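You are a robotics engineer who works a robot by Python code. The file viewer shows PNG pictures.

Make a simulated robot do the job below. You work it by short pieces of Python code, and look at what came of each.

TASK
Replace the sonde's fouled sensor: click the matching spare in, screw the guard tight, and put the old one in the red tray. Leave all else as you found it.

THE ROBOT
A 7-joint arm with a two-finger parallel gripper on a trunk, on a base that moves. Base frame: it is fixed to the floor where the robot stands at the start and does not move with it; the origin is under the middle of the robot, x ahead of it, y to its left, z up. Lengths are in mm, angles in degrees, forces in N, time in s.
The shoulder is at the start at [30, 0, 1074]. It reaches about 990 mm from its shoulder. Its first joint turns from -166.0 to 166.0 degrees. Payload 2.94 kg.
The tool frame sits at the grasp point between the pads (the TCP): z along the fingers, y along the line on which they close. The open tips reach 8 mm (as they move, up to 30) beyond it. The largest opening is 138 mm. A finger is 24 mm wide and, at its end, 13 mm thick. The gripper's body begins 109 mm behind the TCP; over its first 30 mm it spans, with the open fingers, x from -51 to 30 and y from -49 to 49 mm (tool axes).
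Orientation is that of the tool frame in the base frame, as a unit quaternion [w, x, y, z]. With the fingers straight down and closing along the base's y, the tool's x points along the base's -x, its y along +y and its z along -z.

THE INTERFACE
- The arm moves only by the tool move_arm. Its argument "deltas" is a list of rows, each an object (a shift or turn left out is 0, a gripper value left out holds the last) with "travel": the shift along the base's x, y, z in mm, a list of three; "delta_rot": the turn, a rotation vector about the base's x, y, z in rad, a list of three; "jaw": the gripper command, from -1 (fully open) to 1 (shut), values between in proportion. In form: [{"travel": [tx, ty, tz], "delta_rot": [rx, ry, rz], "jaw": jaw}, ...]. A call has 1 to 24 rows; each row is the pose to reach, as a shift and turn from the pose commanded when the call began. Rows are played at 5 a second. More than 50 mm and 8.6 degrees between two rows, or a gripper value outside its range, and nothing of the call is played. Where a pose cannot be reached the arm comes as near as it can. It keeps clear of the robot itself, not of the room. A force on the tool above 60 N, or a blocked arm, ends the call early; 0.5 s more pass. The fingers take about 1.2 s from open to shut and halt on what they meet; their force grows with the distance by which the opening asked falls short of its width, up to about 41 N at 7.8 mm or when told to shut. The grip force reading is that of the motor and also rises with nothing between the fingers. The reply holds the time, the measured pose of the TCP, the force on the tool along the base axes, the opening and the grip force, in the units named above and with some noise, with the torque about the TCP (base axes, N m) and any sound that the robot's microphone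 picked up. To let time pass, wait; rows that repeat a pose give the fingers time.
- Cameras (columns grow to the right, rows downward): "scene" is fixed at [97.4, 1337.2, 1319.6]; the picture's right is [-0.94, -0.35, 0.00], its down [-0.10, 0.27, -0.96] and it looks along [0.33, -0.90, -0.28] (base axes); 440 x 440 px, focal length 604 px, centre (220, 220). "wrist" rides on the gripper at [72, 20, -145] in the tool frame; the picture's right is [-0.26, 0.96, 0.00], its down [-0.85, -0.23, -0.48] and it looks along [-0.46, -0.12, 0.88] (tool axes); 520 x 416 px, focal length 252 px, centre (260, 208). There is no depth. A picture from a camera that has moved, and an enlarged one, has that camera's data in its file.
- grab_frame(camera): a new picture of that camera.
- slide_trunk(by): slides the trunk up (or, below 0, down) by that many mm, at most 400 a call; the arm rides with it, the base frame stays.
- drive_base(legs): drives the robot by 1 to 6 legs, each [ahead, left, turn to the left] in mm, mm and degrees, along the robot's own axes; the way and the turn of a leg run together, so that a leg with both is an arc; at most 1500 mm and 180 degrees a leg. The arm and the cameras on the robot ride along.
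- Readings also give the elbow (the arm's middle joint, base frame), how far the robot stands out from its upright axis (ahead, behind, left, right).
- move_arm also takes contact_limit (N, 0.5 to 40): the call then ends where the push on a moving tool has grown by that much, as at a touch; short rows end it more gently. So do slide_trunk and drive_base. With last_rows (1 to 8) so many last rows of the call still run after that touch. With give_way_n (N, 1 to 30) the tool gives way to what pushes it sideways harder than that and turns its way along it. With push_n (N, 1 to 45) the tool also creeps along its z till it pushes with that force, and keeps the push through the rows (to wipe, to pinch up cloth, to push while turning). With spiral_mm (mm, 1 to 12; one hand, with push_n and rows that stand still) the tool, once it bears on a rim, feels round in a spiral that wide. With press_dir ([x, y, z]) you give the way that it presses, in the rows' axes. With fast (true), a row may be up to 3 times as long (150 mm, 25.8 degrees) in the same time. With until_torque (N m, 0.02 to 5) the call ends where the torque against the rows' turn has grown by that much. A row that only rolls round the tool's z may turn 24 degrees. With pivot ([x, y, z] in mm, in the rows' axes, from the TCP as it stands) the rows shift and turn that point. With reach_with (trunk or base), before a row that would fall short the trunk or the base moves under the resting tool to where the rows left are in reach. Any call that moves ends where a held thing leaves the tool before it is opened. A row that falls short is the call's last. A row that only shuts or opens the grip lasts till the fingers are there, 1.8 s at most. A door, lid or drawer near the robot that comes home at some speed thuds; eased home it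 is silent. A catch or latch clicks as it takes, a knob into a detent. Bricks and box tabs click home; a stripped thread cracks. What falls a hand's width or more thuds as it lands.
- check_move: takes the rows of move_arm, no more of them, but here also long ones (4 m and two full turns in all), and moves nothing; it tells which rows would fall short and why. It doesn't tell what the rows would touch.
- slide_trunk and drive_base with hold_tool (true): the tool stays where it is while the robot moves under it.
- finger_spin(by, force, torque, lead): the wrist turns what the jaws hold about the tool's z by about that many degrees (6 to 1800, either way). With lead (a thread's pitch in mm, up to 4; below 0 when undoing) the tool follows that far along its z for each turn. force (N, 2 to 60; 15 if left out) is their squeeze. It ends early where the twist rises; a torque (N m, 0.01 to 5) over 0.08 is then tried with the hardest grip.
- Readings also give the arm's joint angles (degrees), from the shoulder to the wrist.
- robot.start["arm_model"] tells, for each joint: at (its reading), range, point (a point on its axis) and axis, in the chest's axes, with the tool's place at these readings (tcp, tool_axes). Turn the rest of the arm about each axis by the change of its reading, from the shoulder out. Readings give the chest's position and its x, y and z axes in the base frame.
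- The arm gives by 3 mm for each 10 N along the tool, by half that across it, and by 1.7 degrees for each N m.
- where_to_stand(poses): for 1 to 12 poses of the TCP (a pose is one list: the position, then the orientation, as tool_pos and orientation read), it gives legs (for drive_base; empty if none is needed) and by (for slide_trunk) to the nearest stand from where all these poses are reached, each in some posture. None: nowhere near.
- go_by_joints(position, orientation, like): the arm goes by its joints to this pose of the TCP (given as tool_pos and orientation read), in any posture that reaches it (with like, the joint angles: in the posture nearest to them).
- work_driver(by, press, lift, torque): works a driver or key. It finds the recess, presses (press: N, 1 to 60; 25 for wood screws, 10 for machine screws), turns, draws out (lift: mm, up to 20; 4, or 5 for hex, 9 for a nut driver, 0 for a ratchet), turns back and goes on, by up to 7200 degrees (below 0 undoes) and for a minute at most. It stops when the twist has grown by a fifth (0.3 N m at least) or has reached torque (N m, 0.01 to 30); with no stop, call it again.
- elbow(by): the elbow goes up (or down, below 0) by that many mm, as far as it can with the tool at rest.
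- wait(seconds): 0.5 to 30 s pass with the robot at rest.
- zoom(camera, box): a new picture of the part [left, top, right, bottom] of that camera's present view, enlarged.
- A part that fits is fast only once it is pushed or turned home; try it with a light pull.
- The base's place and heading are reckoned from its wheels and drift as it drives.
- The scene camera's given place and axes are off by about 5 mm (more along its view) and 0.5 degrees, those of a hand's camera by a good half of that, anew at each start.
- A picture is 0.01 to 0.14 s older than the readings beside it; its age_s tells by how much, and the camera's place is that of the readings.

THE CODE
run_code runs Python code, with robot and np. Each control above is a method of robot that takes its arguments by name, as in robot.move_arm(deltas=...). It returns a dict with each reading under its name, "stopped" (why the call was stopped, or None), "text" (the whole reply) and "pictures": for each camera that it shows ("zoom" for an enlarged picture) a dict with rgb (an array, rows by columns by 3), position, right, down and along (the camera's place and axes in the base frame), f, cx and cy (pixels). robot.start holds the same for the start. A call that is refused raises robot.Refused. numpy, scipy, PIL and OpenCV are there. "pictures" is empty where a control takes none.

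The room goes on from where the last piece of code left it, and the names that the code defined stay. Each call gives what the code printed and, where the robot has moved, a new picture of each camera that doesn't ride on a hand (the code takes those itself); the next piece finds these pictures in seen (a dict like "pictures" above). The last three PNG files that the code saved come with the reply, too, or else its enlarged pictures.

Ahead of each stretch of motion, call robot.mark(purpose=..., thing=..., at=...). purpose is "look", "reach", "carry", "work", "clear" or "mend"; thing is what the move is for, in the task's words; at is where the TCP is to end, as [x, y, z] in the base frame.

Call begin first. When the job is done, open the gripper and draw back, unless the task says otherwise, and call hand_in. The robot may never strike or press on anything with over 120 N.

Request:
begin()

```text
The code runs in /workdir/runs/start0.
t: 0.0
tool_pos: [340.5, 267.3, 1165.3]
orientation: [-0.001, 0.0, 1.0, 0.0]
force: [0.0, -1.1, 0.0]
ft_torque: [-0.01, 0.02, 0.0]
finger_gap: 138.2
grasp_force: 0.1
joint angles: [-35.8, 3.8, 5.3, 91.0, -0.3, 85.3, 41.1]
elbow: [75.7, 35.0, 1431.3]
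trunk travel left (down, up): [-294.0, 160.0]
robot x, y, heading: [-0.5, -0.7, -0.1]
stands out: [391.0, 283.0, 360.0, 283.0]
chest position: [0.2, 0.1, 1073.8]
chest axes: [[1.0, 0.0, 0.0], [0.0, 1.0, 0.0], [0.0, 0.0, 1.0]]
at 0 s; pictures: scene
```

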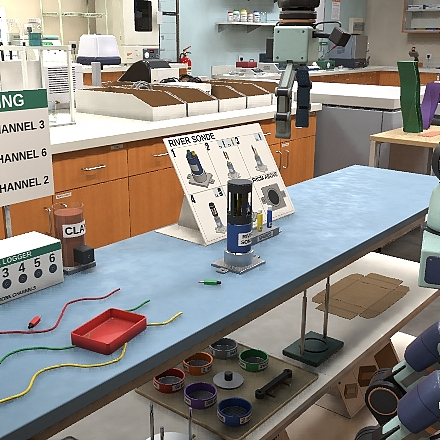

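```python
print(robot.start.keys())
print(robot.start['arm_model'])
from PIL import Image
def sv(p,name):
    Image.fromarray(np.asarray(p['rgb']).astype(np.uint8)).save(name)
r=robot.zoom(camera='scene',box=[160,115,300,255]); sv(r['pictures']['zoom'],'a.png')
print({k:v for k,v in r['pictures']['zoom'].items() if k!='rgb'}, r['pictures']['zoom']['rgb'].shape)
r=robot.zoom(camera='scene',box=[195,170,305,280]); sv(r['pictures']['zoom'],'b.png')
r=robot.grab_frame(camera='wrist'); sv(r['pictures']['wrist'],'c.png')
print({k:v for k,v in r['pictures']['wrist'].items() if k!='rgb'})
```

```text
dict_keys(['stopped', 'text', 't', 'tool_pos', 'orientation', 'force', 'ft_torque', 'finger_gap', 'grasp_force', 'joint angles', 'elbow', 'trunk travel left (down, up)', 'robot x, y, heading', 'stands out', 'chest position', 'chest axes', 'pictures', 'arm_model'])
{'at': [-35.82, 3.76, 5.3, 90.95, -0.35, 85.31, 41.14], 'range': [[-164.0, 164.0], [-84.0, 118.0], [-147.0, 147.0], [2.0, 147.0], [-164.0, 164.0], [-115.0, 115.0], [-172.0, 172.0]], 'point': [[30.0, 0.0, -140.0], [30.0, 0.0, 0.0], [35.7, 4.1, 107.8], [74.8, 36.3, 357.0], [161.1, 111.4, 381.9], [339.8, 267.4, 362.4], [339.8, 267.4, 292.4]], 'axis': [[0.0, 0.0, -1.0], [-0.5853, 0.8108, 0.0], [0.0531, 0.0383, 0.9979], [-0.6575, 0.7535, 0.006], [0.7506, 0.6557, -0.0818], [-0.6579, 0.7531, 0.0], [0.0, 0.0, -1.0]], 'slides': [False, False, False, False, False, False, False], 'tcp': [339.8, 267.4, 90.4], 'tool_axes': [[-1.0, 0.0001, 0.0], [0.0001, 1.0, 0.0], [0.0, 0.0, -1.0]]}
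{'position': array([  97.4, 1337.2, 1319.6]), 'right': array([-0.9372, -0.3487,  0.    ]), 'down': array([-0.0987,  0.2652, -0.9591]), 'along': array([ 0.3345, -0.8989, -0.2829]), 'f': 1899.7, 'cx': 188.6, 'cy': 330.0, 'age_s': 0.033} (440, 440, 3)
{'position': array([ 267.2,  286.3, 1309.9]), 'right': array([ 2.626e-01,  9.649e-01, -7.000e-04]), 'down': array([ 0.8488, -0.2306,  0.476 ]), 'along': array([ 0.459 , -0.1255, -0.8795]), 'f': 251.8, 'cx': 260.0, 'cy': 208.0, 'age_s': 0.048}
at 0 s; pictures: a.png, b.png, c.png
```

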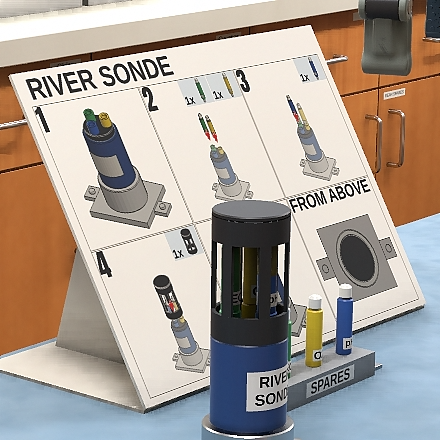

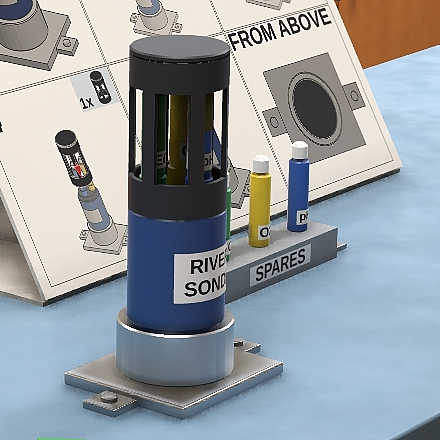

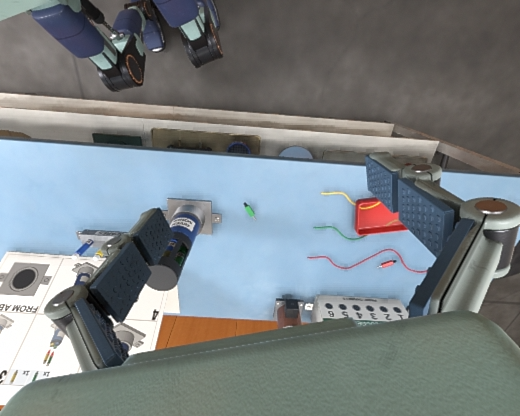

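```python
def zm(cam,box,name,scale=2):
    r=robot.zoom(camera=cam,box=box); p=r['pictures']['zoom']
    im=Image.fromarray(np.asarray(p['rgb']).astype(np.uint8))
    im=im.resize((im.width*scale,im.height*scale),Image.LANCZOS); im.save(name)
    return p
z1=zm('scene',[165,125,240,200],'a.png')
z2=zm('scene',[205,125,280,200],'b.png')
z3=zm('scene',[175,175,250,250],'c.png')
```

```text
at 0 s; pictures: a.png, b.png, c.png
```

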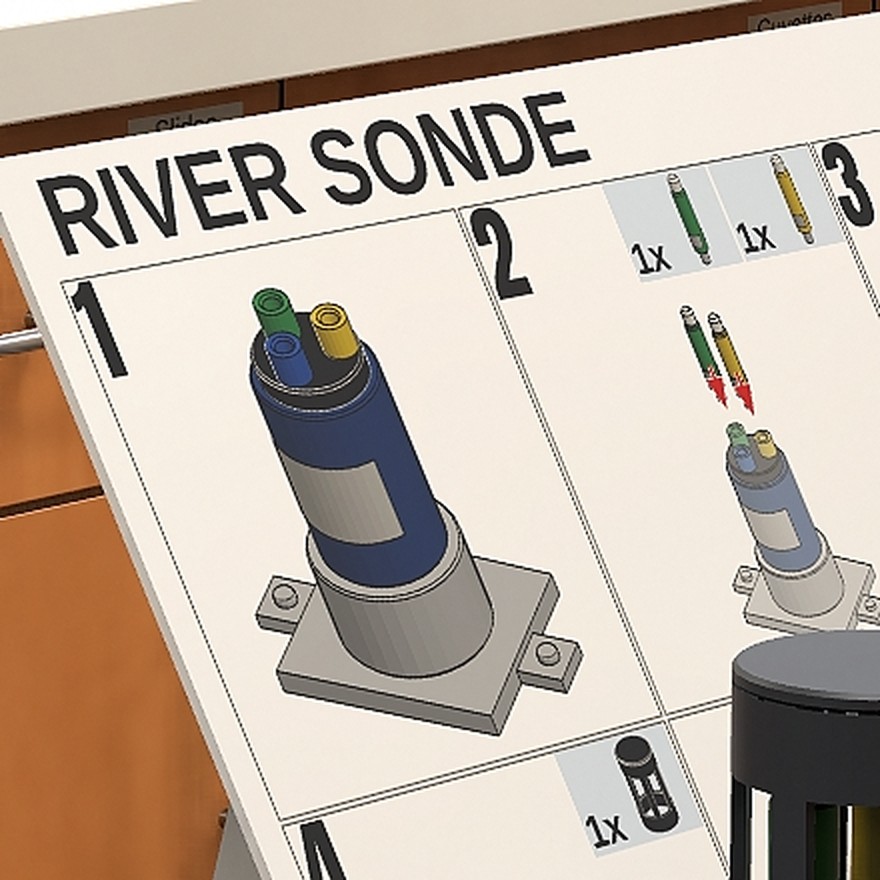

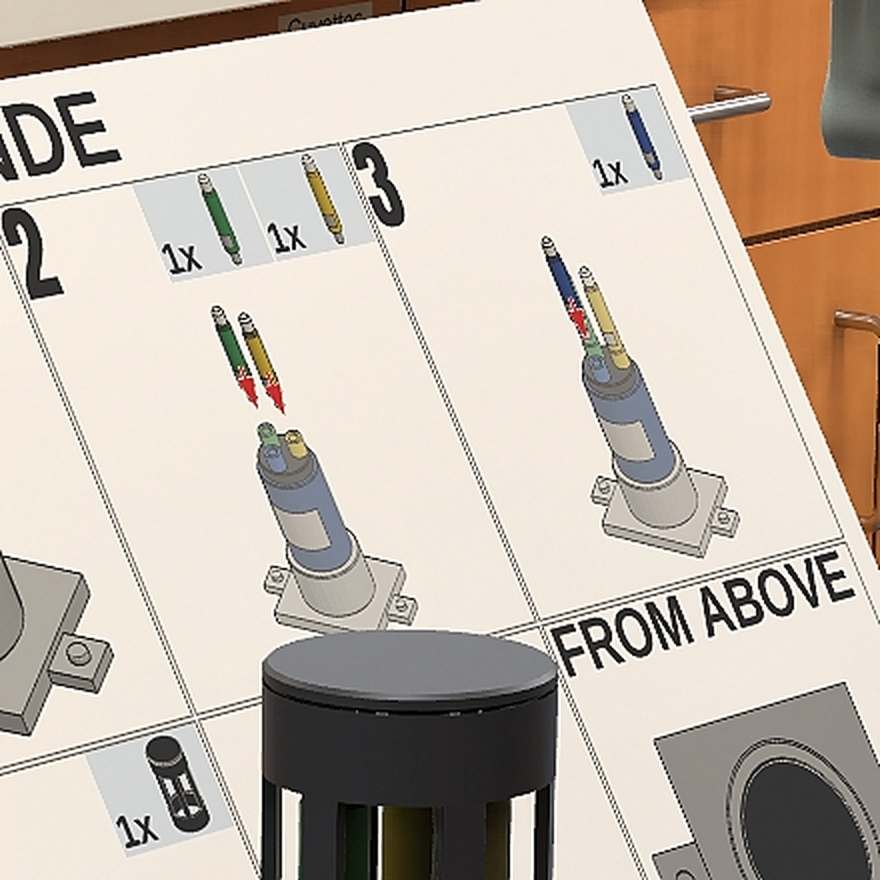

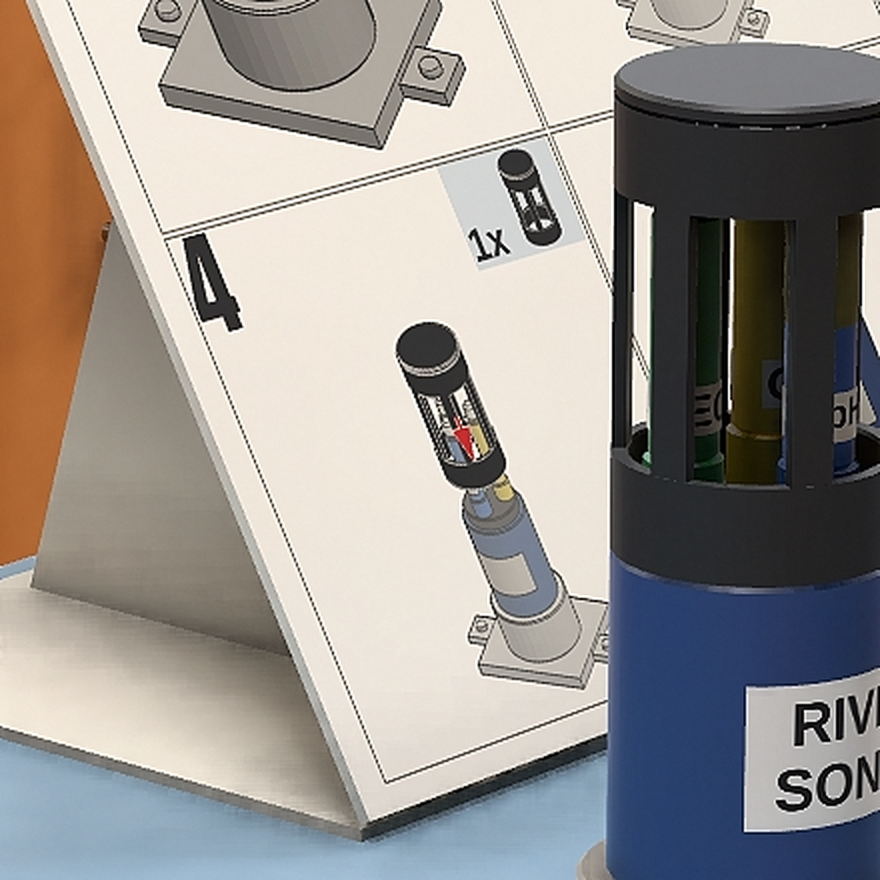

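```python
z4=zm('scene',[210,172,286,248],'a.png')
w1=zm('wrist',[130,185,250,300],'b.png')
w2=zm('wrist',[55,210,155,300],'c.png')
for p in (z4,w1,w2): print({k:v for k,v in p.items() if k!='rgb'}, p['rgb'].shape)
```

```text
{'position': array([  97.4, 1337.2, 1319.6]), 'right': array([-0.9372, -0.3487,  0.    ]), 'down': array([-0.0987,  0.2652, -0.9591]), 'along': array([ 0.3345, -0.8989, -0.2829]), 'f': 3499.4, 'cx': 57.9, 'cy': 277.9, 'age_s': 0.033} (440, 440, 3)
{'position': array([ 267.2,  286.3, 1309.9]), 'right': array([ 2.626e-01,  9.649e-01, -7.000e-04]), 'down': array([ 0.8488, -0.2306,  0.476 ]), 'along': array([ 0.459 , -0.1255, -0.8795]), 'f': 911.0, 'cx': 513.2, 'cy': 83.2, 'age_s': 0.048} (416, 520, 3)
{'position': array([ 267.2,  286.3, 1309.9]), 'right': array([ 2.626e-01,  9.649e-01, -7.000e-04]), 'down': array([ 0.8488, -0.2306,  0.476 ]), 'along': array([ 0.459 , -0.1255, -0.8795]), 'f': 1164.1, 'cx': 976.4, 'cy': -9.2, 'age_s': 0.048} (416, 520, 3)
at 0 s; pictures: a.png, b.png, c.png
```

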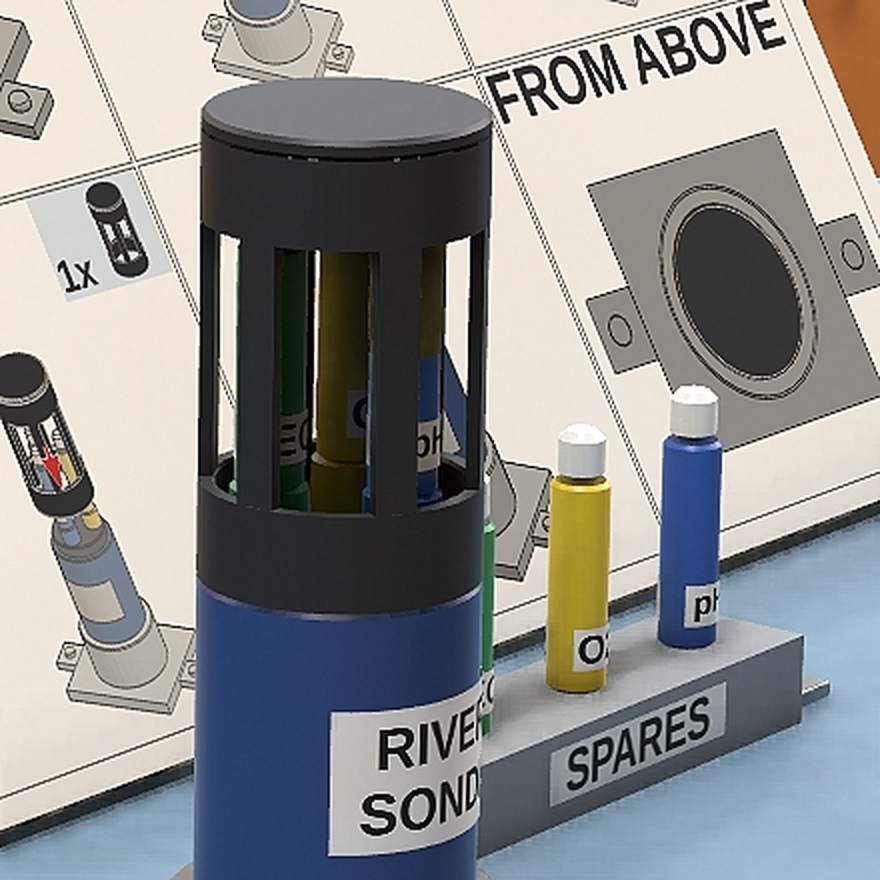

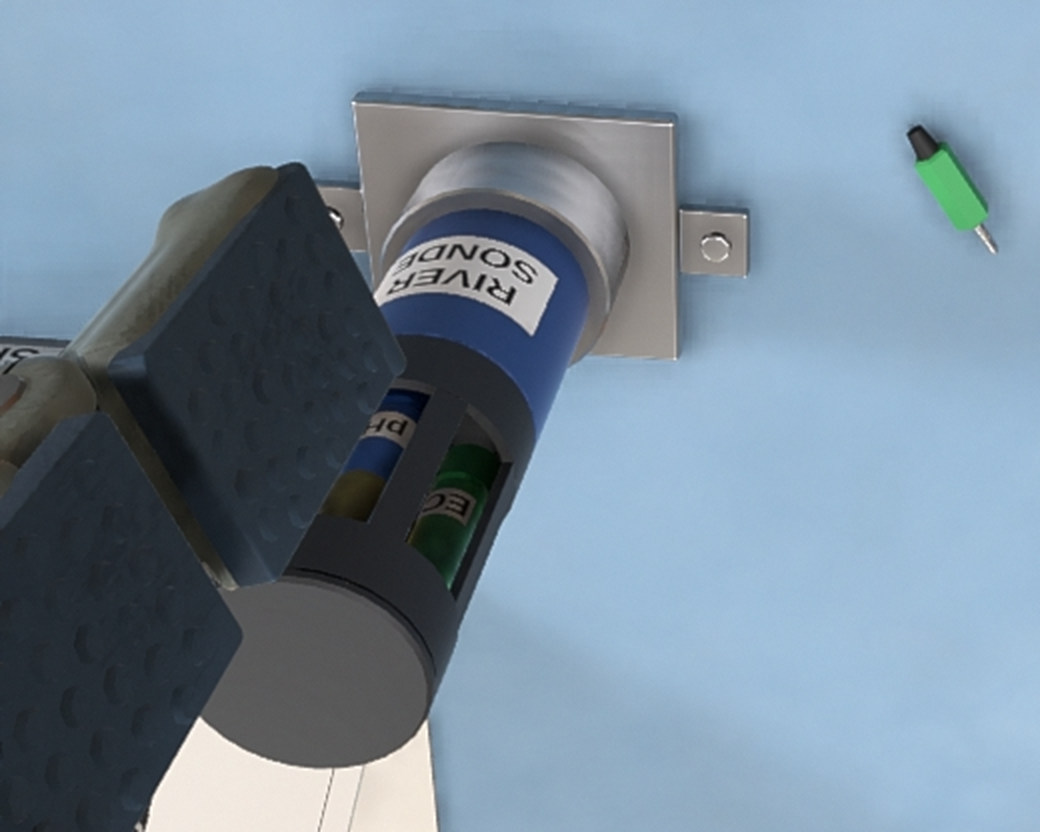

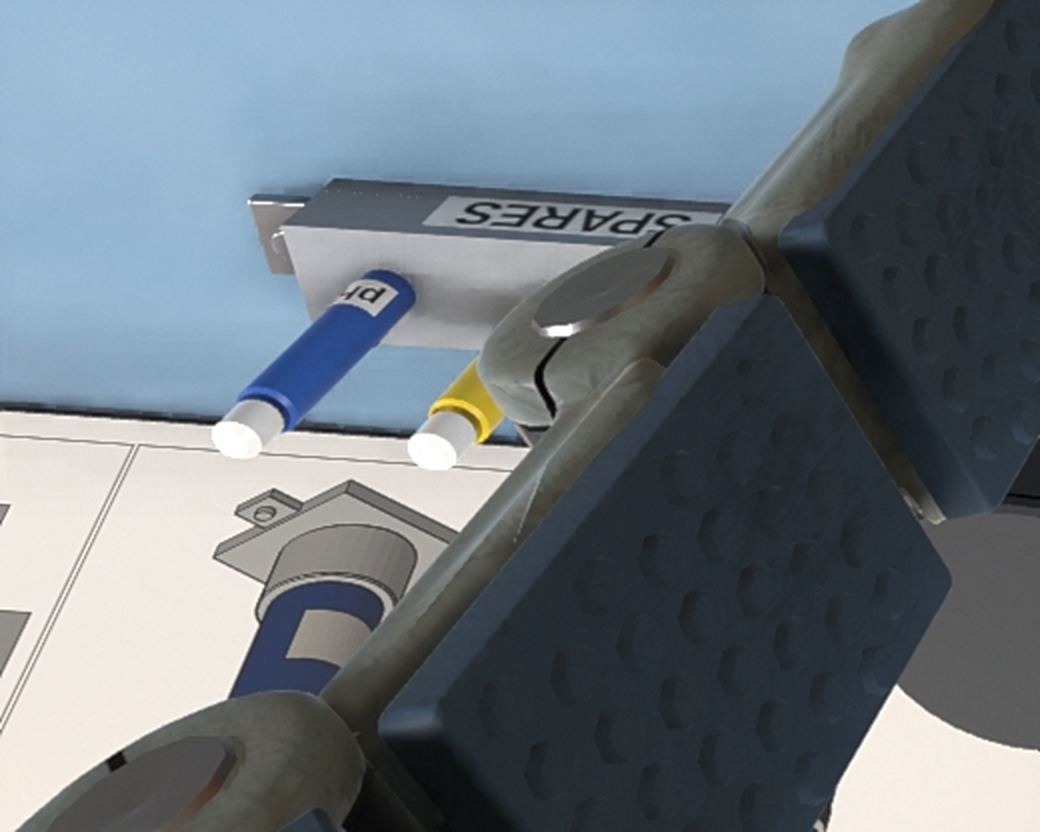

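```python
def ray(p,u,v,s=2):
    u=u/s; v=v/s
    d=np.array(p['along'])+np.array(p['right'])*(u-p['cx'])/p['f']+np.array(p['down'])*(v-p['cy'])/p['f']
    return np.array(p['position'],float), d/np.linalg.norm(d)
def tri(*rays):
    A=np.zeros((3,3));b=np.zeros(3)
    for o,d in rays:
        M=np.eye(3)-np.outer(d,d);A+=M;b+=M@o
    x=np.linalg.solve(A,b)
    return x.round(1),[round(float(np.linalg.norm(np.cross(x-o,d))),1) for o,d in rays]
def onz(r,z):
    o,d=r; return (o+d*(z-o[2])/d[2]).round(1)
def proj(p,X,s=2):
    d=np.array(X,float)-p['position']; w=d@p['along']
    return np.stack([(d@p['right'])/w*p['f']+p['cx'],(d@p['down'])/w*p['f']+p['cy']],-1)*s
print('guard top',tri(ray(z4,347,112),ray(w1,310,672)))
print('blue spare',tri(ray(z4,694,388),ray(w2,235,441)))
print('yellow spare',tri(ray(z4,582,427),ray(w2,431,453)))
z5=zm('scene',[195,220,271,296],'a.png')
z6=zm('scene',[50,260,190,400],'b.png')
w3=zm('wrist',[290,160,450,288],'c.png')
```

```text
guard top (array([ 518.2,   53.5, 1007.4]), [9.3, 9.3])
blue spare (array([ 509.3, -184.7,  893.1]), [11.1, 11.1])
yellow spare (array([ 524.7, -144.6,  892.1]), [10.9, 10.9])
at 0 s; pictures: a.png, b.png, c.png
```

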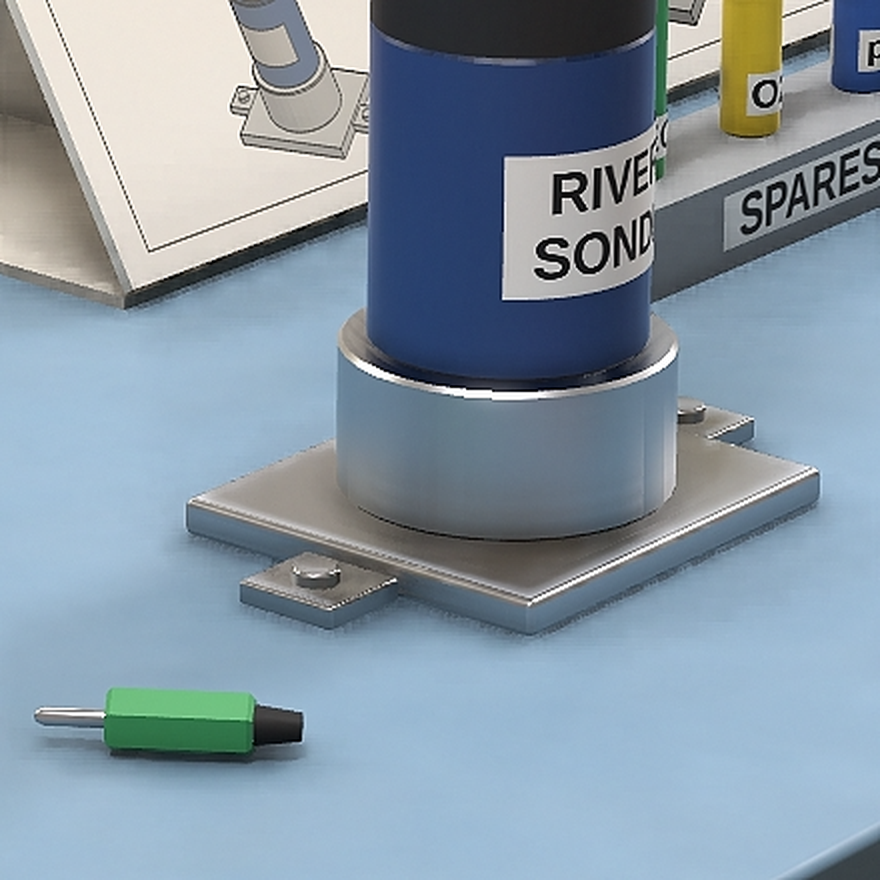

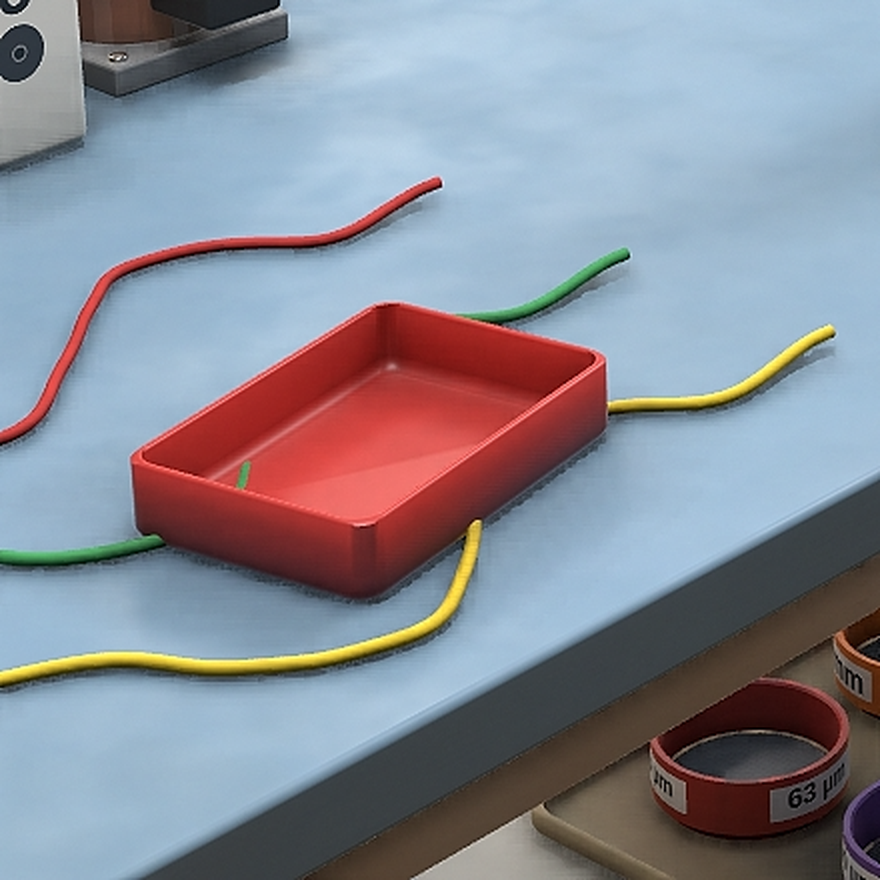

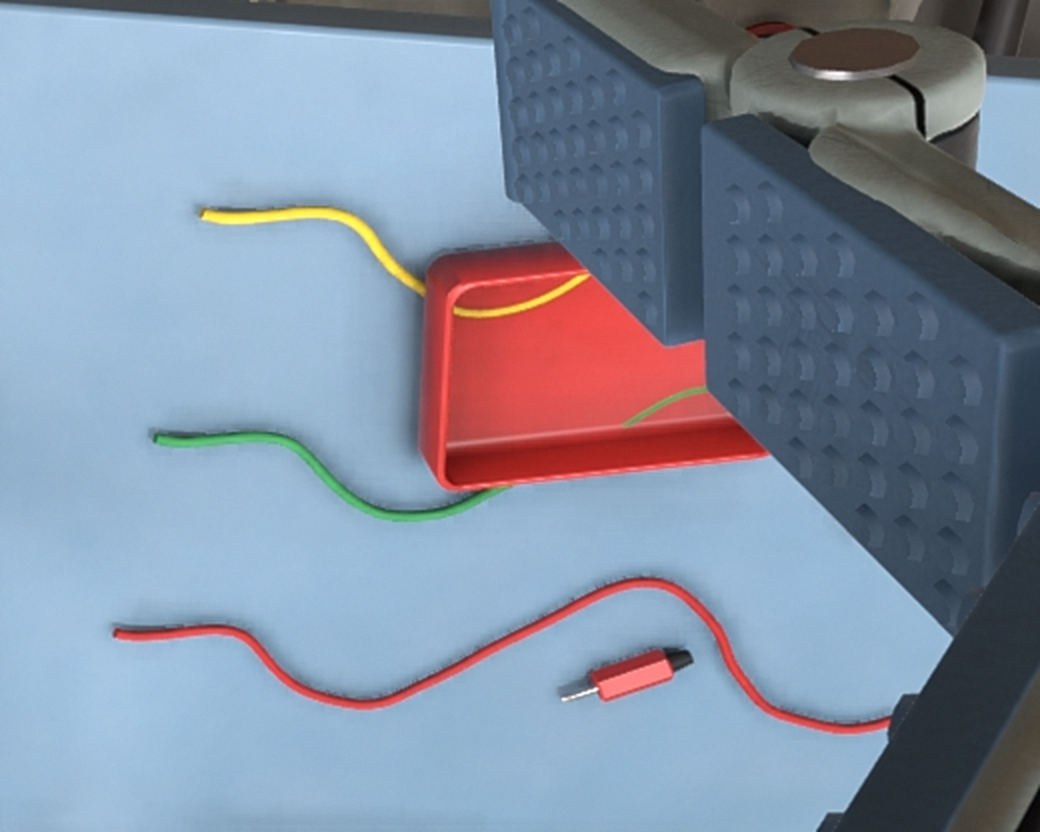

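```python
pts={
'plate near-left(top)':((z5,529,601),(w1,675,117)),
'plate near-right':((z5,819,470),(w1,355,97)),
'plate far-left':((z5,188,500),(w1,677,358)),
'bolt':((z5,317,568),(w1,715,247)),
'plug tip':((z5,35,716),(w1,996,251)),
'plug back':((z5,303,726),(w1,915,129)),
'yel end':((z6,833,330),(w3,202,214)),
'grn end':((z6,628,254),(w3,156,438)),
'red end':((z6,440,182),(w3,115,633)),
'tray c1':((z6,602,355),(w3,450,287)),
'tray c2':((z6,385,303),(w3,444,486)),
'guard':((z4,347,112),(w1,310,672)),
'blue':((z4,694,388),(w2,235,441)),
'yellow':((z4,582,427),(w2,431,453)),
}
for k,(a,b) in pts.items():
    ra,rb=ray(*a),ray(*b)
    x,e=tri(ra,rb)
    pa=ra[0]+ra[1]*((x-ra[0])@ra[1]); pb=rb[0]+rb[1]*((x-rb[0])@rb[1])
    print(k,x,e,'wrist pt',pb.round(1),'diff',(pa-pb).round(1))
```

```text
plate near-left(top) [491.4 117.5 815.2] [9.9, 9.9] wrist pt [482.3 115.9 811.8] diff [18.3  3.3  6.8]
plate near-right [458.8  26.8 816.2] [9.7, 9.7] wrist pt [449.6  25.2 813.7] diff [18.4  3.3  5. ]
plate far-left [576.5  85.4 813. ] [9.5, 9.5] wrist pt [568.2  83.9 808.6] diff [16.6  2.9  8.8]
bolt [538.5 112.6 813.7] [9.1, 9.1] wrist pt [530.3 111.2 809.9] diff [16.4  2.9  7.6]
plug tip [564.6 198.3 811. ] [8.7, 8.7] wrist pt [557.  196.9 806.9] diff [15.   2.7  8.2]
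plug back [514.7 186.3 812.1] [8.5, 8.5] wrist pt [507.  185.  808.7] diff [15.4  2.7  6.8]
yel end [533.8 354.9 812.3] [7.3, 7.3] wrist pt [527.5 353.8 808.9] diff [12.6  2.2  6.8]
grn end [619.5 325.3 811.3] [7.4, 7.4] wrist pt [613.5 324.3 807.1] diff [12.   2.1  8.4]
red end [705.7 295.  810.9] [7.7, 7.7] wrist pt [699.9 294.  805.9] diff [11.6  2.  10. ]
tray c1 [574.5 428.7 829. ] [8.1, 8.1] wrist pt [567.9 427.6 824.6] diff [13.3  2.3  8.9]
tray c2 [653.8 419.8 829.2] [7.0, 7.0] wrist pt [648.5 418.9 824.8] diff [10.6  1.8  8.8]
guard [ 518.2   53.5 1007.4] [9.3, 9.3] wrist pt [ 510.6   52.2 1002.4] diff [15.3  2.7 10.1]
blue [ 509.3 -184.7  893.1] [11.1, 11.1] wrist pt [ 498.9 -186.5  889.5] diff [20.6  3.7  7.2]
yellow [ 524.7 -144.6  892.1] [10.9, 10.9] wrist pt [ 514.7 -146.4  888.1] diff [20.   3.6  8. ]
at 0 s; pictures: none, as the robot has not moved
```

```python
from scipy.spatial.transform import Rotation as Rot
from scipy.interpolate import CubicSpline
last=dict(robot.start)
log=[]
def Rq(q): return Rot.from_quat([q[1],q[2],q[3],q[0]])
def qR(R):
    q=R.as_quat(); return [q[3],q[0],q[1],q[2]]
R0=Rq([0,0,1,0])
def Ryaw(y): return Rot.from_euler('z',y,degrees=True)*R0
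def yaw_of(r):
    return (Rq(r['orientation'])*R0.inv()).as_euler('zyx',degrees=True).round(2)
def jw(g): return float(np.clip(1-2*g/138,-1,1))
def show(r):
    global last
    last=r; log.append({k:v for k,v in r.items() if k!='pictures'})
    print('t',r['t'],'pos',r['tool_pos'],'ypr',yaw_of(r),'F',r['force'],'T',r['ft_torque'],'gap',r['finger_gap'],'gf',r['grasp_force'],'stopped',r['stopped'])
    print('   J',r['joint angles'], {k:v for k,v in r.items() if k not in robot.start and k!='pictures'})
    return r
def path_rows(pts,R=None,gap=None,step=35,nmin=2,round_r=25,gap_span=(0,1),rot_span=(0,1),p0=None,Rs=None):
    p0=np.array(last['tool_pos'],float) if p0 is None else np.array(p0,float)
    Rs=Rq(last['orientation']) if Rs is None else Rs
    P=[p0]+[np.array(p,float) for p in pts]
    D=[P[0]]
    for i in range(1,len(P)-1):
        a,b,c=P[i-1],P[i],P[i+1]
        r=min(round_r,np.linalg.norm(b-a)/2,np.linalg.norm(c-b)/2)
        s=b+(a-b)/np.linalg.norm(a-b)*r; e=b+(c-b)/np.linalg.norm(c-b)*r
        for t in np.linspace(0,1,12): D.append((1-t)**2*s+2*t*(1-t)*b+t*t*e)
    D.append(P[-1]); D=np.array(D)
    S=np.r_[0,np.cumsum(np.linalg.norm(np.diff(D,axis=0),axis=1))]; L=S[-1]
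    rv=np.zeros(3) if R is None else (R*Rs.inv()).as_rotvec()
    n=max(nmin,int(np.ceil(L/step*1.3)),int(np.ceil(np.degrees(np.linalg.norm(rv))/8*1.35/(rot_span[1]-rot_span[0]))))
    n=min(n,24)
    t=np.arange(1,n+1)/n; u=0.5*t+0.5*(3*t*t-2*t**3)
    rows=[]; g0=last['finger_gap']
    for k in u:
        p=np.array([np.interp(k*L,S,D[:,j]) for j in range(3)])
        kr=np.clip((k-rot_span[0])/(rot_span[1]-rot_span[0]),0,1)
        row={'travel':(p-p0).round(2).tolist(),'delta_rot':(rv*kr).tolist()}
        if gap is not None and k>=gap_span[0]: row['jaw']=jw(gap)
        rows.append(row)
    return rows
def go(pts,R=None,gap=None,extra={},**kw):
    rows=path_rows(pts,R,gap,**kw)
    return show(robot.move_arm(deltas=rows,**extra))
def gf(name,cam='wrist',scale=2):
    r=robot.grab_frame(camera=cam); p=r['pictures'][cam]
    im=Image.fromarray(np.asarray(p['rgb']).astype(np.uint8)); im.resize((im.width*scale,im.height*scale),Image.LANCZOS).save(name)
    return p
robot.mark(purpose='reach',thing='guard',at=[512,52,995])
r=go([[510,54,1065]],Ryaw(-20),gap=100)
print(r['text'])
v1=gf('a.png')
```

```text
t 2.7 pos [508.3, 54.5, 1063.7] ypr [-19.92  -0.09  -0.13] F [0.1, 0.0, -0.6] T [0.0, -0.05, -0.03] gap 100.0 gf 0.1 stopped None
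   J [-14.3, 17.1, -9.7, 90.5, 2.9, 72.6, 24.0] {"joints allow a turn about the tool's z of": [190.0, -200.0]}
t: 2.7
tool_pos: [508.3, 54.5, 1063.7]
orientation: [0.001, 0.173, 0.985, -0.001]
force: [0.1, 0.0, -0.6]
ft_torque: [0.0, -0.05, -0.03]
finger_gap: 100.0
grasp_force: 0.1
joint angles: [-14.3, 17.1, -9.7, 90.5, 2.9, 72.6, 24.0]
elbow: [165.1, 28.7, 1405.6]
joints allow a turn about the tool's z of: [190.0, -200.0]
trunk travel left (down, up): [-294.0, 160.0]
robot x, y, heading: [-0.5, -0.7, -0.1]
stands out: [562.0, 283.0, 283.0, 283.0]
chest position: [0.0, 0.1, 1073.8]
chest axes: [[1.0, 0.0, 0.0002], [0.0, 1.0, 0.0], [-0.0002, 0.0, 1.0]]
at 3 s; pictures: scene, a.png
```

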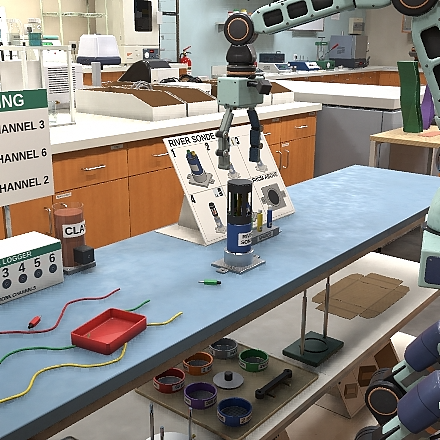

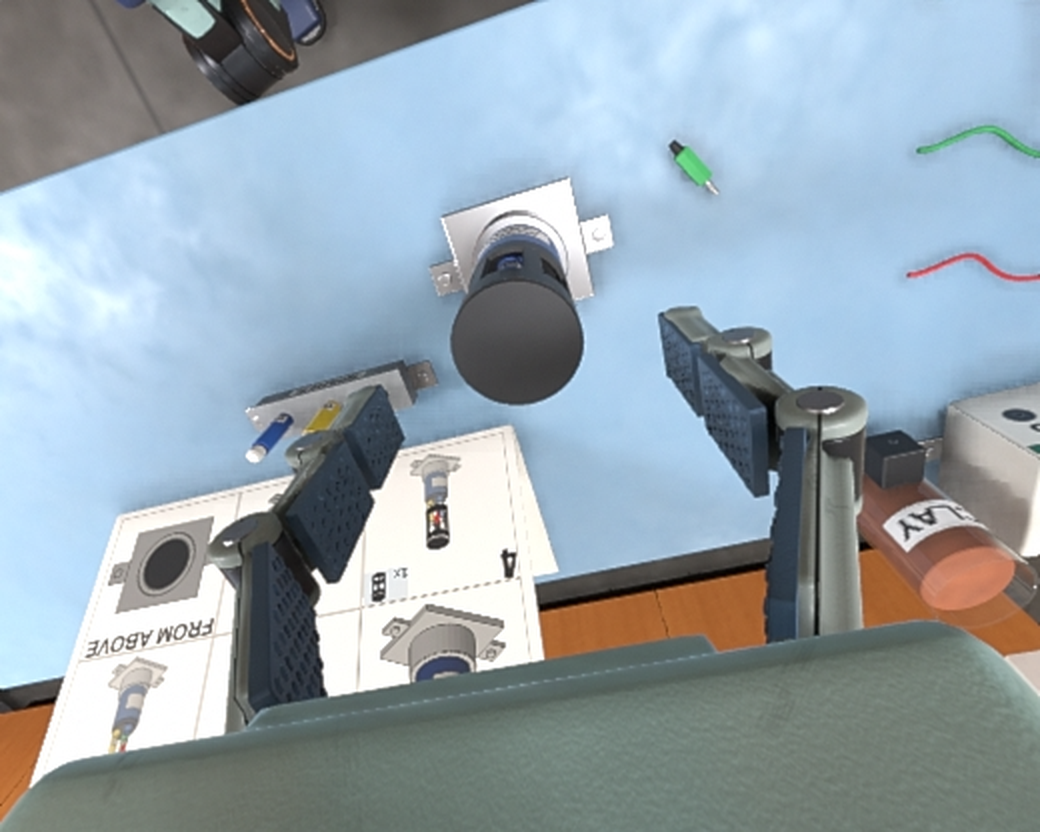

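```python
w4=zm('wrist',[200,80,370,216],'a.png')
w5=zm('wrist',[110,165,230,261],'b.png')
z7=zm('scene',[195,115,285,205],'c.png')
```

```text
at 3 s; pictures: a.png, b.png, c.png
```

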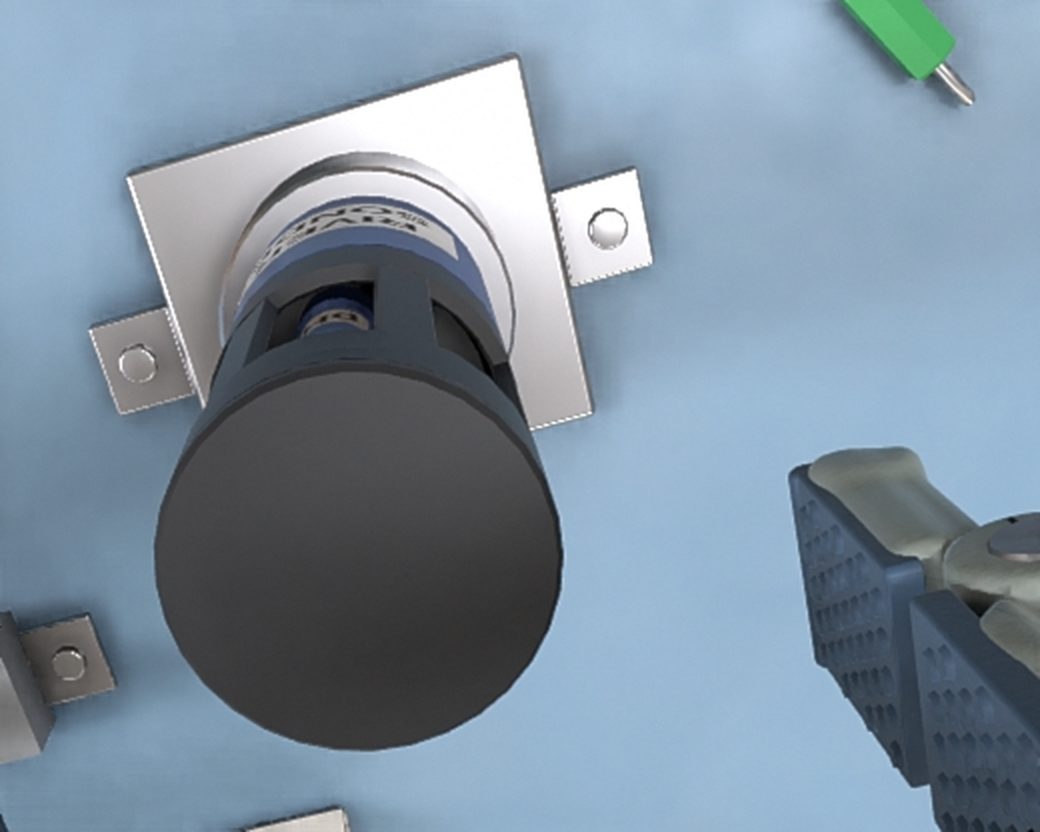

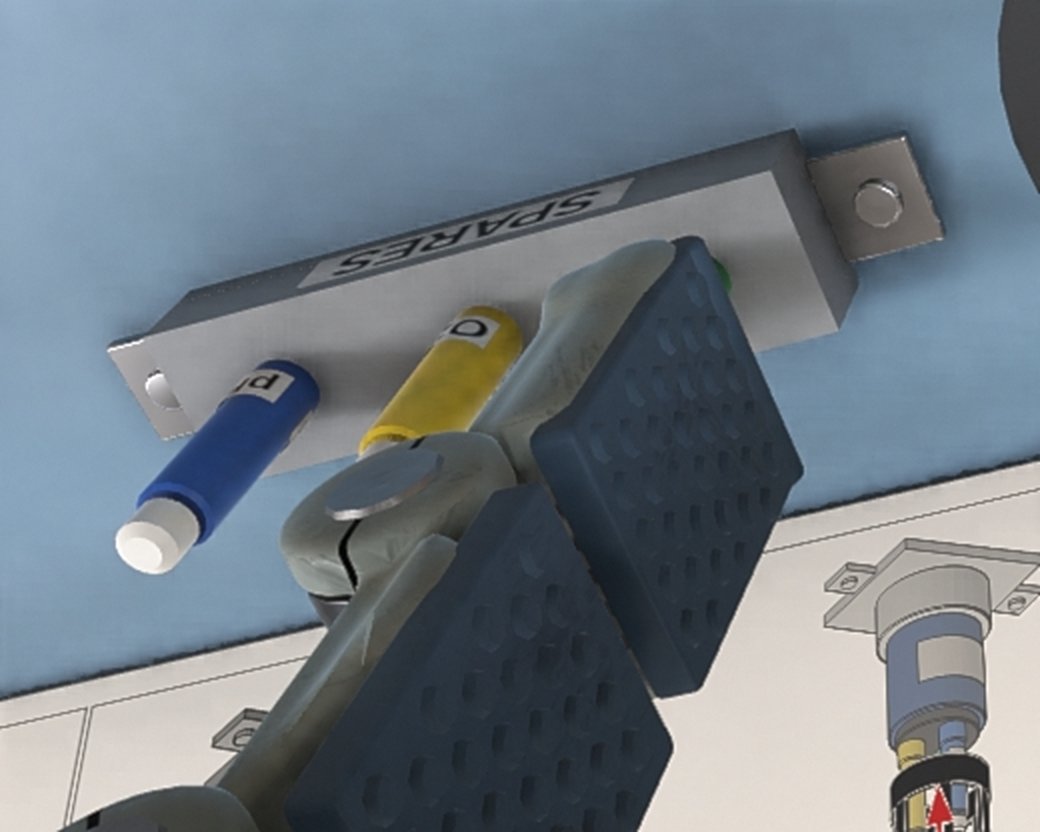

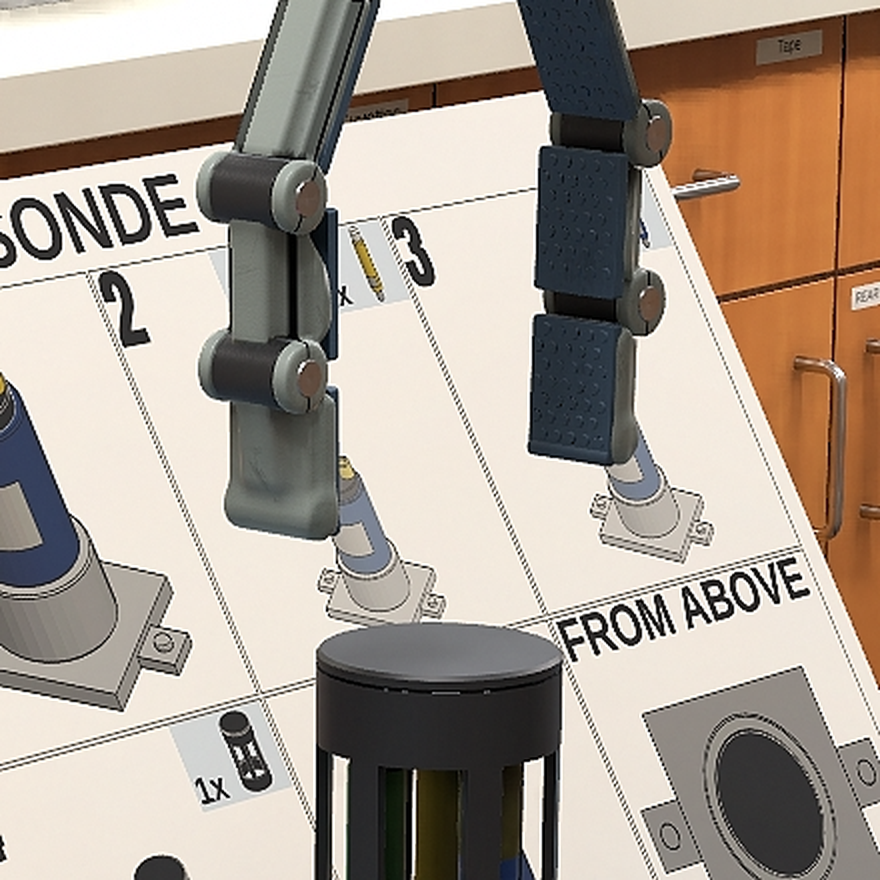

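```python
from scipy.optimize import least_squares
TP={}  # tool pose for each picture
def reg(p,r,cam,vid): p['cam']=cam; p['vid']=vid; TP[vid]=(np.array(r['tool_pos'],float),Rq(r['orientation']))
for p in (w1,w2,w3): reg(p,robot.start,'w',0)
for p in (z4,z5,z6): reg(p,robot.start,'s',0)
for p in (w4,w5,v1): reg(p,last,'w',1)
reg(z7,last,'s',1)
for p in (w1,w4,v1):
    t,R=TP[p['vid']]; print(R.inv().apply(p['position']-t).round(2),R.inv().apply(p['along']).round(4),R.inv().apply(p['right']).round(4))
obs={k:[a,b] for k,(a,b) in pts.items() if k!='guard'}
obs['plate near-left(top)'].append((w4,516,57))
obs['plate near-right'].append((w4,129,178))
obs['plate far-left'].append((w4,592,412))
obs['bolt'].append((w4,608,229))
obs['plug tip'].append((w4,972,102))
obs['plug back'].append((v1,673,142))
obs['grn end'].append((v1,918,152))
obs['red end'].append((v1,908,275))
obs['blue'].append((w5,141,551))
obs['rack c']=[(w2,282,227),(w5,141,338),(z4,803,634)]
for k,v in obs.items():
    ws=[ray(*o) for o in v if o[0]['cam']=='w']
    if len(ws)>1: print(k,tri(*ws))
def cor(p,x):
    q=dict(p)
    if p['cam']=='s':
        dR=Rot.from_rotvec(x[3:6]); q['position']=p['position']+x[0:3]
    else:
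        t,R=TP[p['vid']]
        dR=Rot.from_rotvec(R.apply(x[9:12])); q['position']=p['position']+R.apply(x[6:9])
    for k in ('right','down','along'): q[k]=dR.apply(p[k])
    return q
# finger obs: (pic,u,v,sx,sy,gap,key)
fobs=[(w4,792,472,1,1,100),(w4,817,662,-1,1,100),(w5,700,240,1,-1,100),(w5,803,472,-1,-1,100),(z7,529,452,-1,-1,100),(z7,607,464,1,-1,100),(z7,338,533,1,1,100)]
# circle obs: guard top rim
cobs=[(w4,u,v) for u,v in [(155,550),(563,553),(360,749),(365,362),(215,688),(510,682),(200,430),(520,435)]]+[(w1,u,v) for u,v in [(330,768),(432,685),(400,745),(250,752),(205,722),(300,575),(400,620)]]+[(z4,u,v) for u,v in [(202,116),(492,117),(347,77),(347,152)]]
def solve(verbose=True):
    keys=list(obs)
    X0=np.array([tri(*[ray(*o) for o in obs[k]])[0] for k in keys])
    def res(x):
        r=[x[0:3]/5,x[3:6]/np.radians(.5),x[6:9]/3,x[9:12]/np.radians(.3),[(x[12]-11)/1.5,(x[13]-18)/8]]
        X=x[18:].reshape(-1,3)
        for k,P in zip(keys,X):
            for p,u,v in obs[k]:
                q=cor(p,x); d=(P-q['position'])@q['along']; sg=np.hypot(1.5,0.5*2*p['f']/d)
                r.append((proj(q,P)-[u,v])/sg)
        for p,u,v,sx,sy,g in fobs:
            t,R=TP[p['vid']]; P=t+R.apply([sx*x[12],sy*g/2,x[13]]); q=cor(p,x); d=(P-q['position'])@q['along']
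            r.append((proj(q,P)-[u,v])/np.hypot(2,0.5*2*p['f']/d))
        for p,u,v in cobs:
            q=cor(p,x); a=np.linspace(0,2*np.pi,720)
            C=np.c_[x[14]+x[17]*np.cos(a),x[15]+x[17]*np.sin(a),np.full_like(a,x[16])]
            pp=proj(q,C); i=np.argmin(np.linalg.norm(pp-[u,v],axis=1)); tg=pp[(i+2)%719]-pp[(i-2)%719]; tg/=np.linalg.norm(tg)
            dd=np.array([u,v])-pp[i]
            r.append([(tg[0]*dd[1]-tg[1]*dd[0])/4])
        return np.concatenate(r)
    x0=np.r_[np.zeros(12),11,18,512,52,1004,29,X0.ravel()]
    s=least_squares(res,x0,x_scale=np.r_[[1,1,1,.001,.001,.001]*2,np.ones(len(x0)-12)],loss='soft_l1')
    x=s.x; sd=np.sqrt(np.diag(np.linalg.inv(s.jac.T@s.jac)))
    if verbose:
        print('cost',s.cost,len(s.fun)); print('scene',x[:3].round(1),np.degrees(x[3:6]).round(2),'wrist',x[6:9].round(1),np.degrees(x[9:12]).round(2),'pad',x[12:14].round(1))
        print('guard',x[14:18].round(1),sd[14:18].round(1))
        for k,P in zip(keys,x[18:].reshape(-1,3)): print(k,P.round(1))
    return x
cal=solve()
```

```text
[  73.59   19.   -144.45] [-0.4608 -0.1255  0.8786] [-2.626e-01  9.649e-01  2.000e-04]
[  71.08   18.66 -145.9 ] [-0.4596 -0.1245  0.8795] [-2.626e-01  9.649e-01 -7.000e-04]
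[  71.08   18.66 -145.9 ] [-0.4596 -0.1245  0.8795] [-2.626e-01  9.649e-01 -7.000e-04]
plate near-left(top) (array([487.7, 111.9, 799.8]), [0.2, 0.2])
plate near-right (array([455.1,  18.1, 799.6]), [0.4, 0.4])
plate far-left (array([570.6,  82.4, 804.8]), [0.1, 0.1])
bolt (array([533.3, 109.5, 804.7]), [0.3, 0.3])
plug tip (array([559. , 196.5, 803.9]), [0.2, 0.2])
plug back (array([509.5, 184.4, 804.4]), [0.5, 0.5])
grn end (array([616. , 324.6, 803.9]), [0.3, 0.3])
red end (array([699.9, 294. , 806.2]), [0.1, 0.1])
blue (array([ 504.4, -198.3,  879.5]), [0.4, 0.4])
rack c (array([ 480.3, -212.4,  819.3]), [0.1, 0.1])
cost 15.947783424498821 123
scene [-9.5  4.   0.2] [ 0.24  0.14 -0.41] wrist [ 1.8  0.1 -0.2] [ 0.22  0.04 -0.16] pad [11.7 19.6]
guard [ 507.9   51.4 1004.9   28.7] [0.5 0.5 2.9 0.2]
plate near-left(top) [484.4 111.6 807.9]
plate near-right [451.9  19.3 807.3]
plate far-left [567.5  82.4 808.2]
bolt [530.1 109.1 808.2]
plug tip [555.8 195.7 806.3]
plug back [506.3 183.3 806.6]
yel end [525.4 352.7 807.6]
grn end [611.  322.7 807.1]
red end [695.9 293.1 807.9]
tray c1 [566.3 426.4 825.1]
tray c2 [644.8 417.7 825.8]
blue [ 501.9 -194.8  885.2]
yellow [ 516.6 -151.8  885.6]
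rack c [ 478.5 -211.8  822.5]
at 3 s; pictures: none, as the robot has not moved
```

```python
A=[];
for i in range(12):
    r=robot.grab_frame(camera='wrist'); p=r['pictures']['wrist']
    if i<3: print(r['text'][:300],p['position'],p['along'],p['right'])
print(r.keys())
```

```text
taken [ 447.6   96.6 1209.4] [ 0.3911 -0.2757 -0.8782] [ 5.757e-01  8.177e-01 -3.000e-04]
taken [ 447.6   96.6 1209.4] [ 0.3911 -0.2757 -0.8782] [ 5.757e-01  8.177e-01 -3.000e-04]
taken [ 447.6   96.6 1209.4] [ 0.3911 -0.2757 -0.8782] [ 5.757e-01  8.177e-01 -3.000e-04]
dict_keys(['stopped', 'text', 'taken', 'pictures'])
at 3 s; pictures: none, as the robot has not moved
```

```python
CT=np.array([72.4,19.7,-145.0])
rt=np.array([-0.2626,0.9649,0]); al=np.array([-0.4593,-0.1250,0.8794]); rt/=np.linalg.norm(rt); al-=rt*(al@rt); al/=np.linalg.norm(al); dn=np.cross(al,rt)
def tool_from(p):
    R,_=Rot.align_vectors([p['right'],p['down'],p['along']],[rt,dn,al])
    return p['position']-R.apply(CT),R
def pose():
    return tool_from(robot.grab_frame(camera='wrist')['pictures']['wrist'])
def ypr(R): return (R*R0.inv()).as_euler('zyx',degrees=True).round(2)
TP[0]=tool_from(w1); TP[1]=tool_from(w4)
for k in TP: print(TP[k][0],ypr(TP[k][1]))
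cal=solve()
vid=[1]
_zm=zm
def zm(cam,box,name,scale=2):
    p=_zm(cam,box,name,scale); vid[0]+=1; p['cam']=cam[0]; p['vid']=vid[0]; TP[vid[0]]=pose(); p['gap']=last['finger_gap']; return p
_gf=gf
def gf(name,cam='wrist',scale=2):
    p=_gf(name,cam,scale); vid[0]+=1; p['cam']=cam[0]; p['vid']=vid[0]; TP[vid[0]]=pose(); p['gap']=last['finger_gap']; return p
def go(pts,R=None,gap=None,extra={},**kw):
    p0,Rs=pose()
    rows=path_rows(pts,R,gap,p0=p0,Rs=Rs,**kw)
    r=show(robot.move_arm(deltas=rows,**extra)); p,R_=pose(); print('   cam pose',p.round(2),ypr(R_)); return r
```

```text
[ 339.55551672  266.51139522 1164.88986132] [ 0.    0.02 -0.04]
[ 509.2515621    53.14389731 1064.60531077] [-19.93  -0.12  -0.1 ]
cost 15.45040650643568 123
scene [-6.8  3.8  0.1] [ 0.22  0.17 -0.49] wrist [ 0.3 -0.6 -0.3] [ 0.24  0.07 -0.07] pad [11.7 20.5]
guard [ 508.9   50.1 1004.9   28.8] [0.5 0.5 2.9 0.2]
plate near-left(top) [485.3 110.3 807.8]
plate near-right [452.6  18.  807.3]
plate far-left [568.4  80.9 808.1]
bolt [531.  107.8 808.1]
plug tip [556.8 194.3 806.2]
plug back [507.4 182.  806.5]
yel end [526.7 351.4 807.4]
grn end [612.2 321.3 807. ]
red end [697.1 291.6 807.7]
tray c1 [567.7 425.  824.9]
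tray c2 [646.2 416.2 825.6]
blue [ 502.4 -196.1  885.2]
yellow [ 517.2 -153.1  885.6]
rack c [ 478.9 -213.1  822.6]
at 3 s; pictures: none, as the robot has not moved
```

```python
robot.mark(purpose='reach',thing='guard',at=[509.2,50,1002])
p0,Rs=pose()
rows=path_rows([[509.2,50,1035],[509.2,50,1002]],Ryaw(-20),gap=76,p0=p0,Rs=Rs,step=20)
rows.append(dict(rows[-1])); rows.append(dict(rows[-1],jaw=jw(51)))
r=show(robot.move_arm(deltas=rows)); print(pose()[0])
a=gf('a.png'); z8=zm('scene',[200,150,280,230],'b.png')
```

```text
t 5.2 pos [508.7, 49.9, 1002.0] ypr [-19.92  -0.09  -0.13] F [0.3, 0.1, 0.6] T [0.02, 0.02, 0.02] gap 57.6 gf 24.3 stopped None
   J [-13.6, 20.0, -9.5, 97.0, 3.4, 63.2, 23.1] {'mean force': [-0.03, 0.07, 0.33], "joints allow a turn about the tool's z of": [190.0, -210.0]}
[ 510.12376398   49.69167253 1001.28184582]
at 5 s; pictures: scene, a.png, b.png
```

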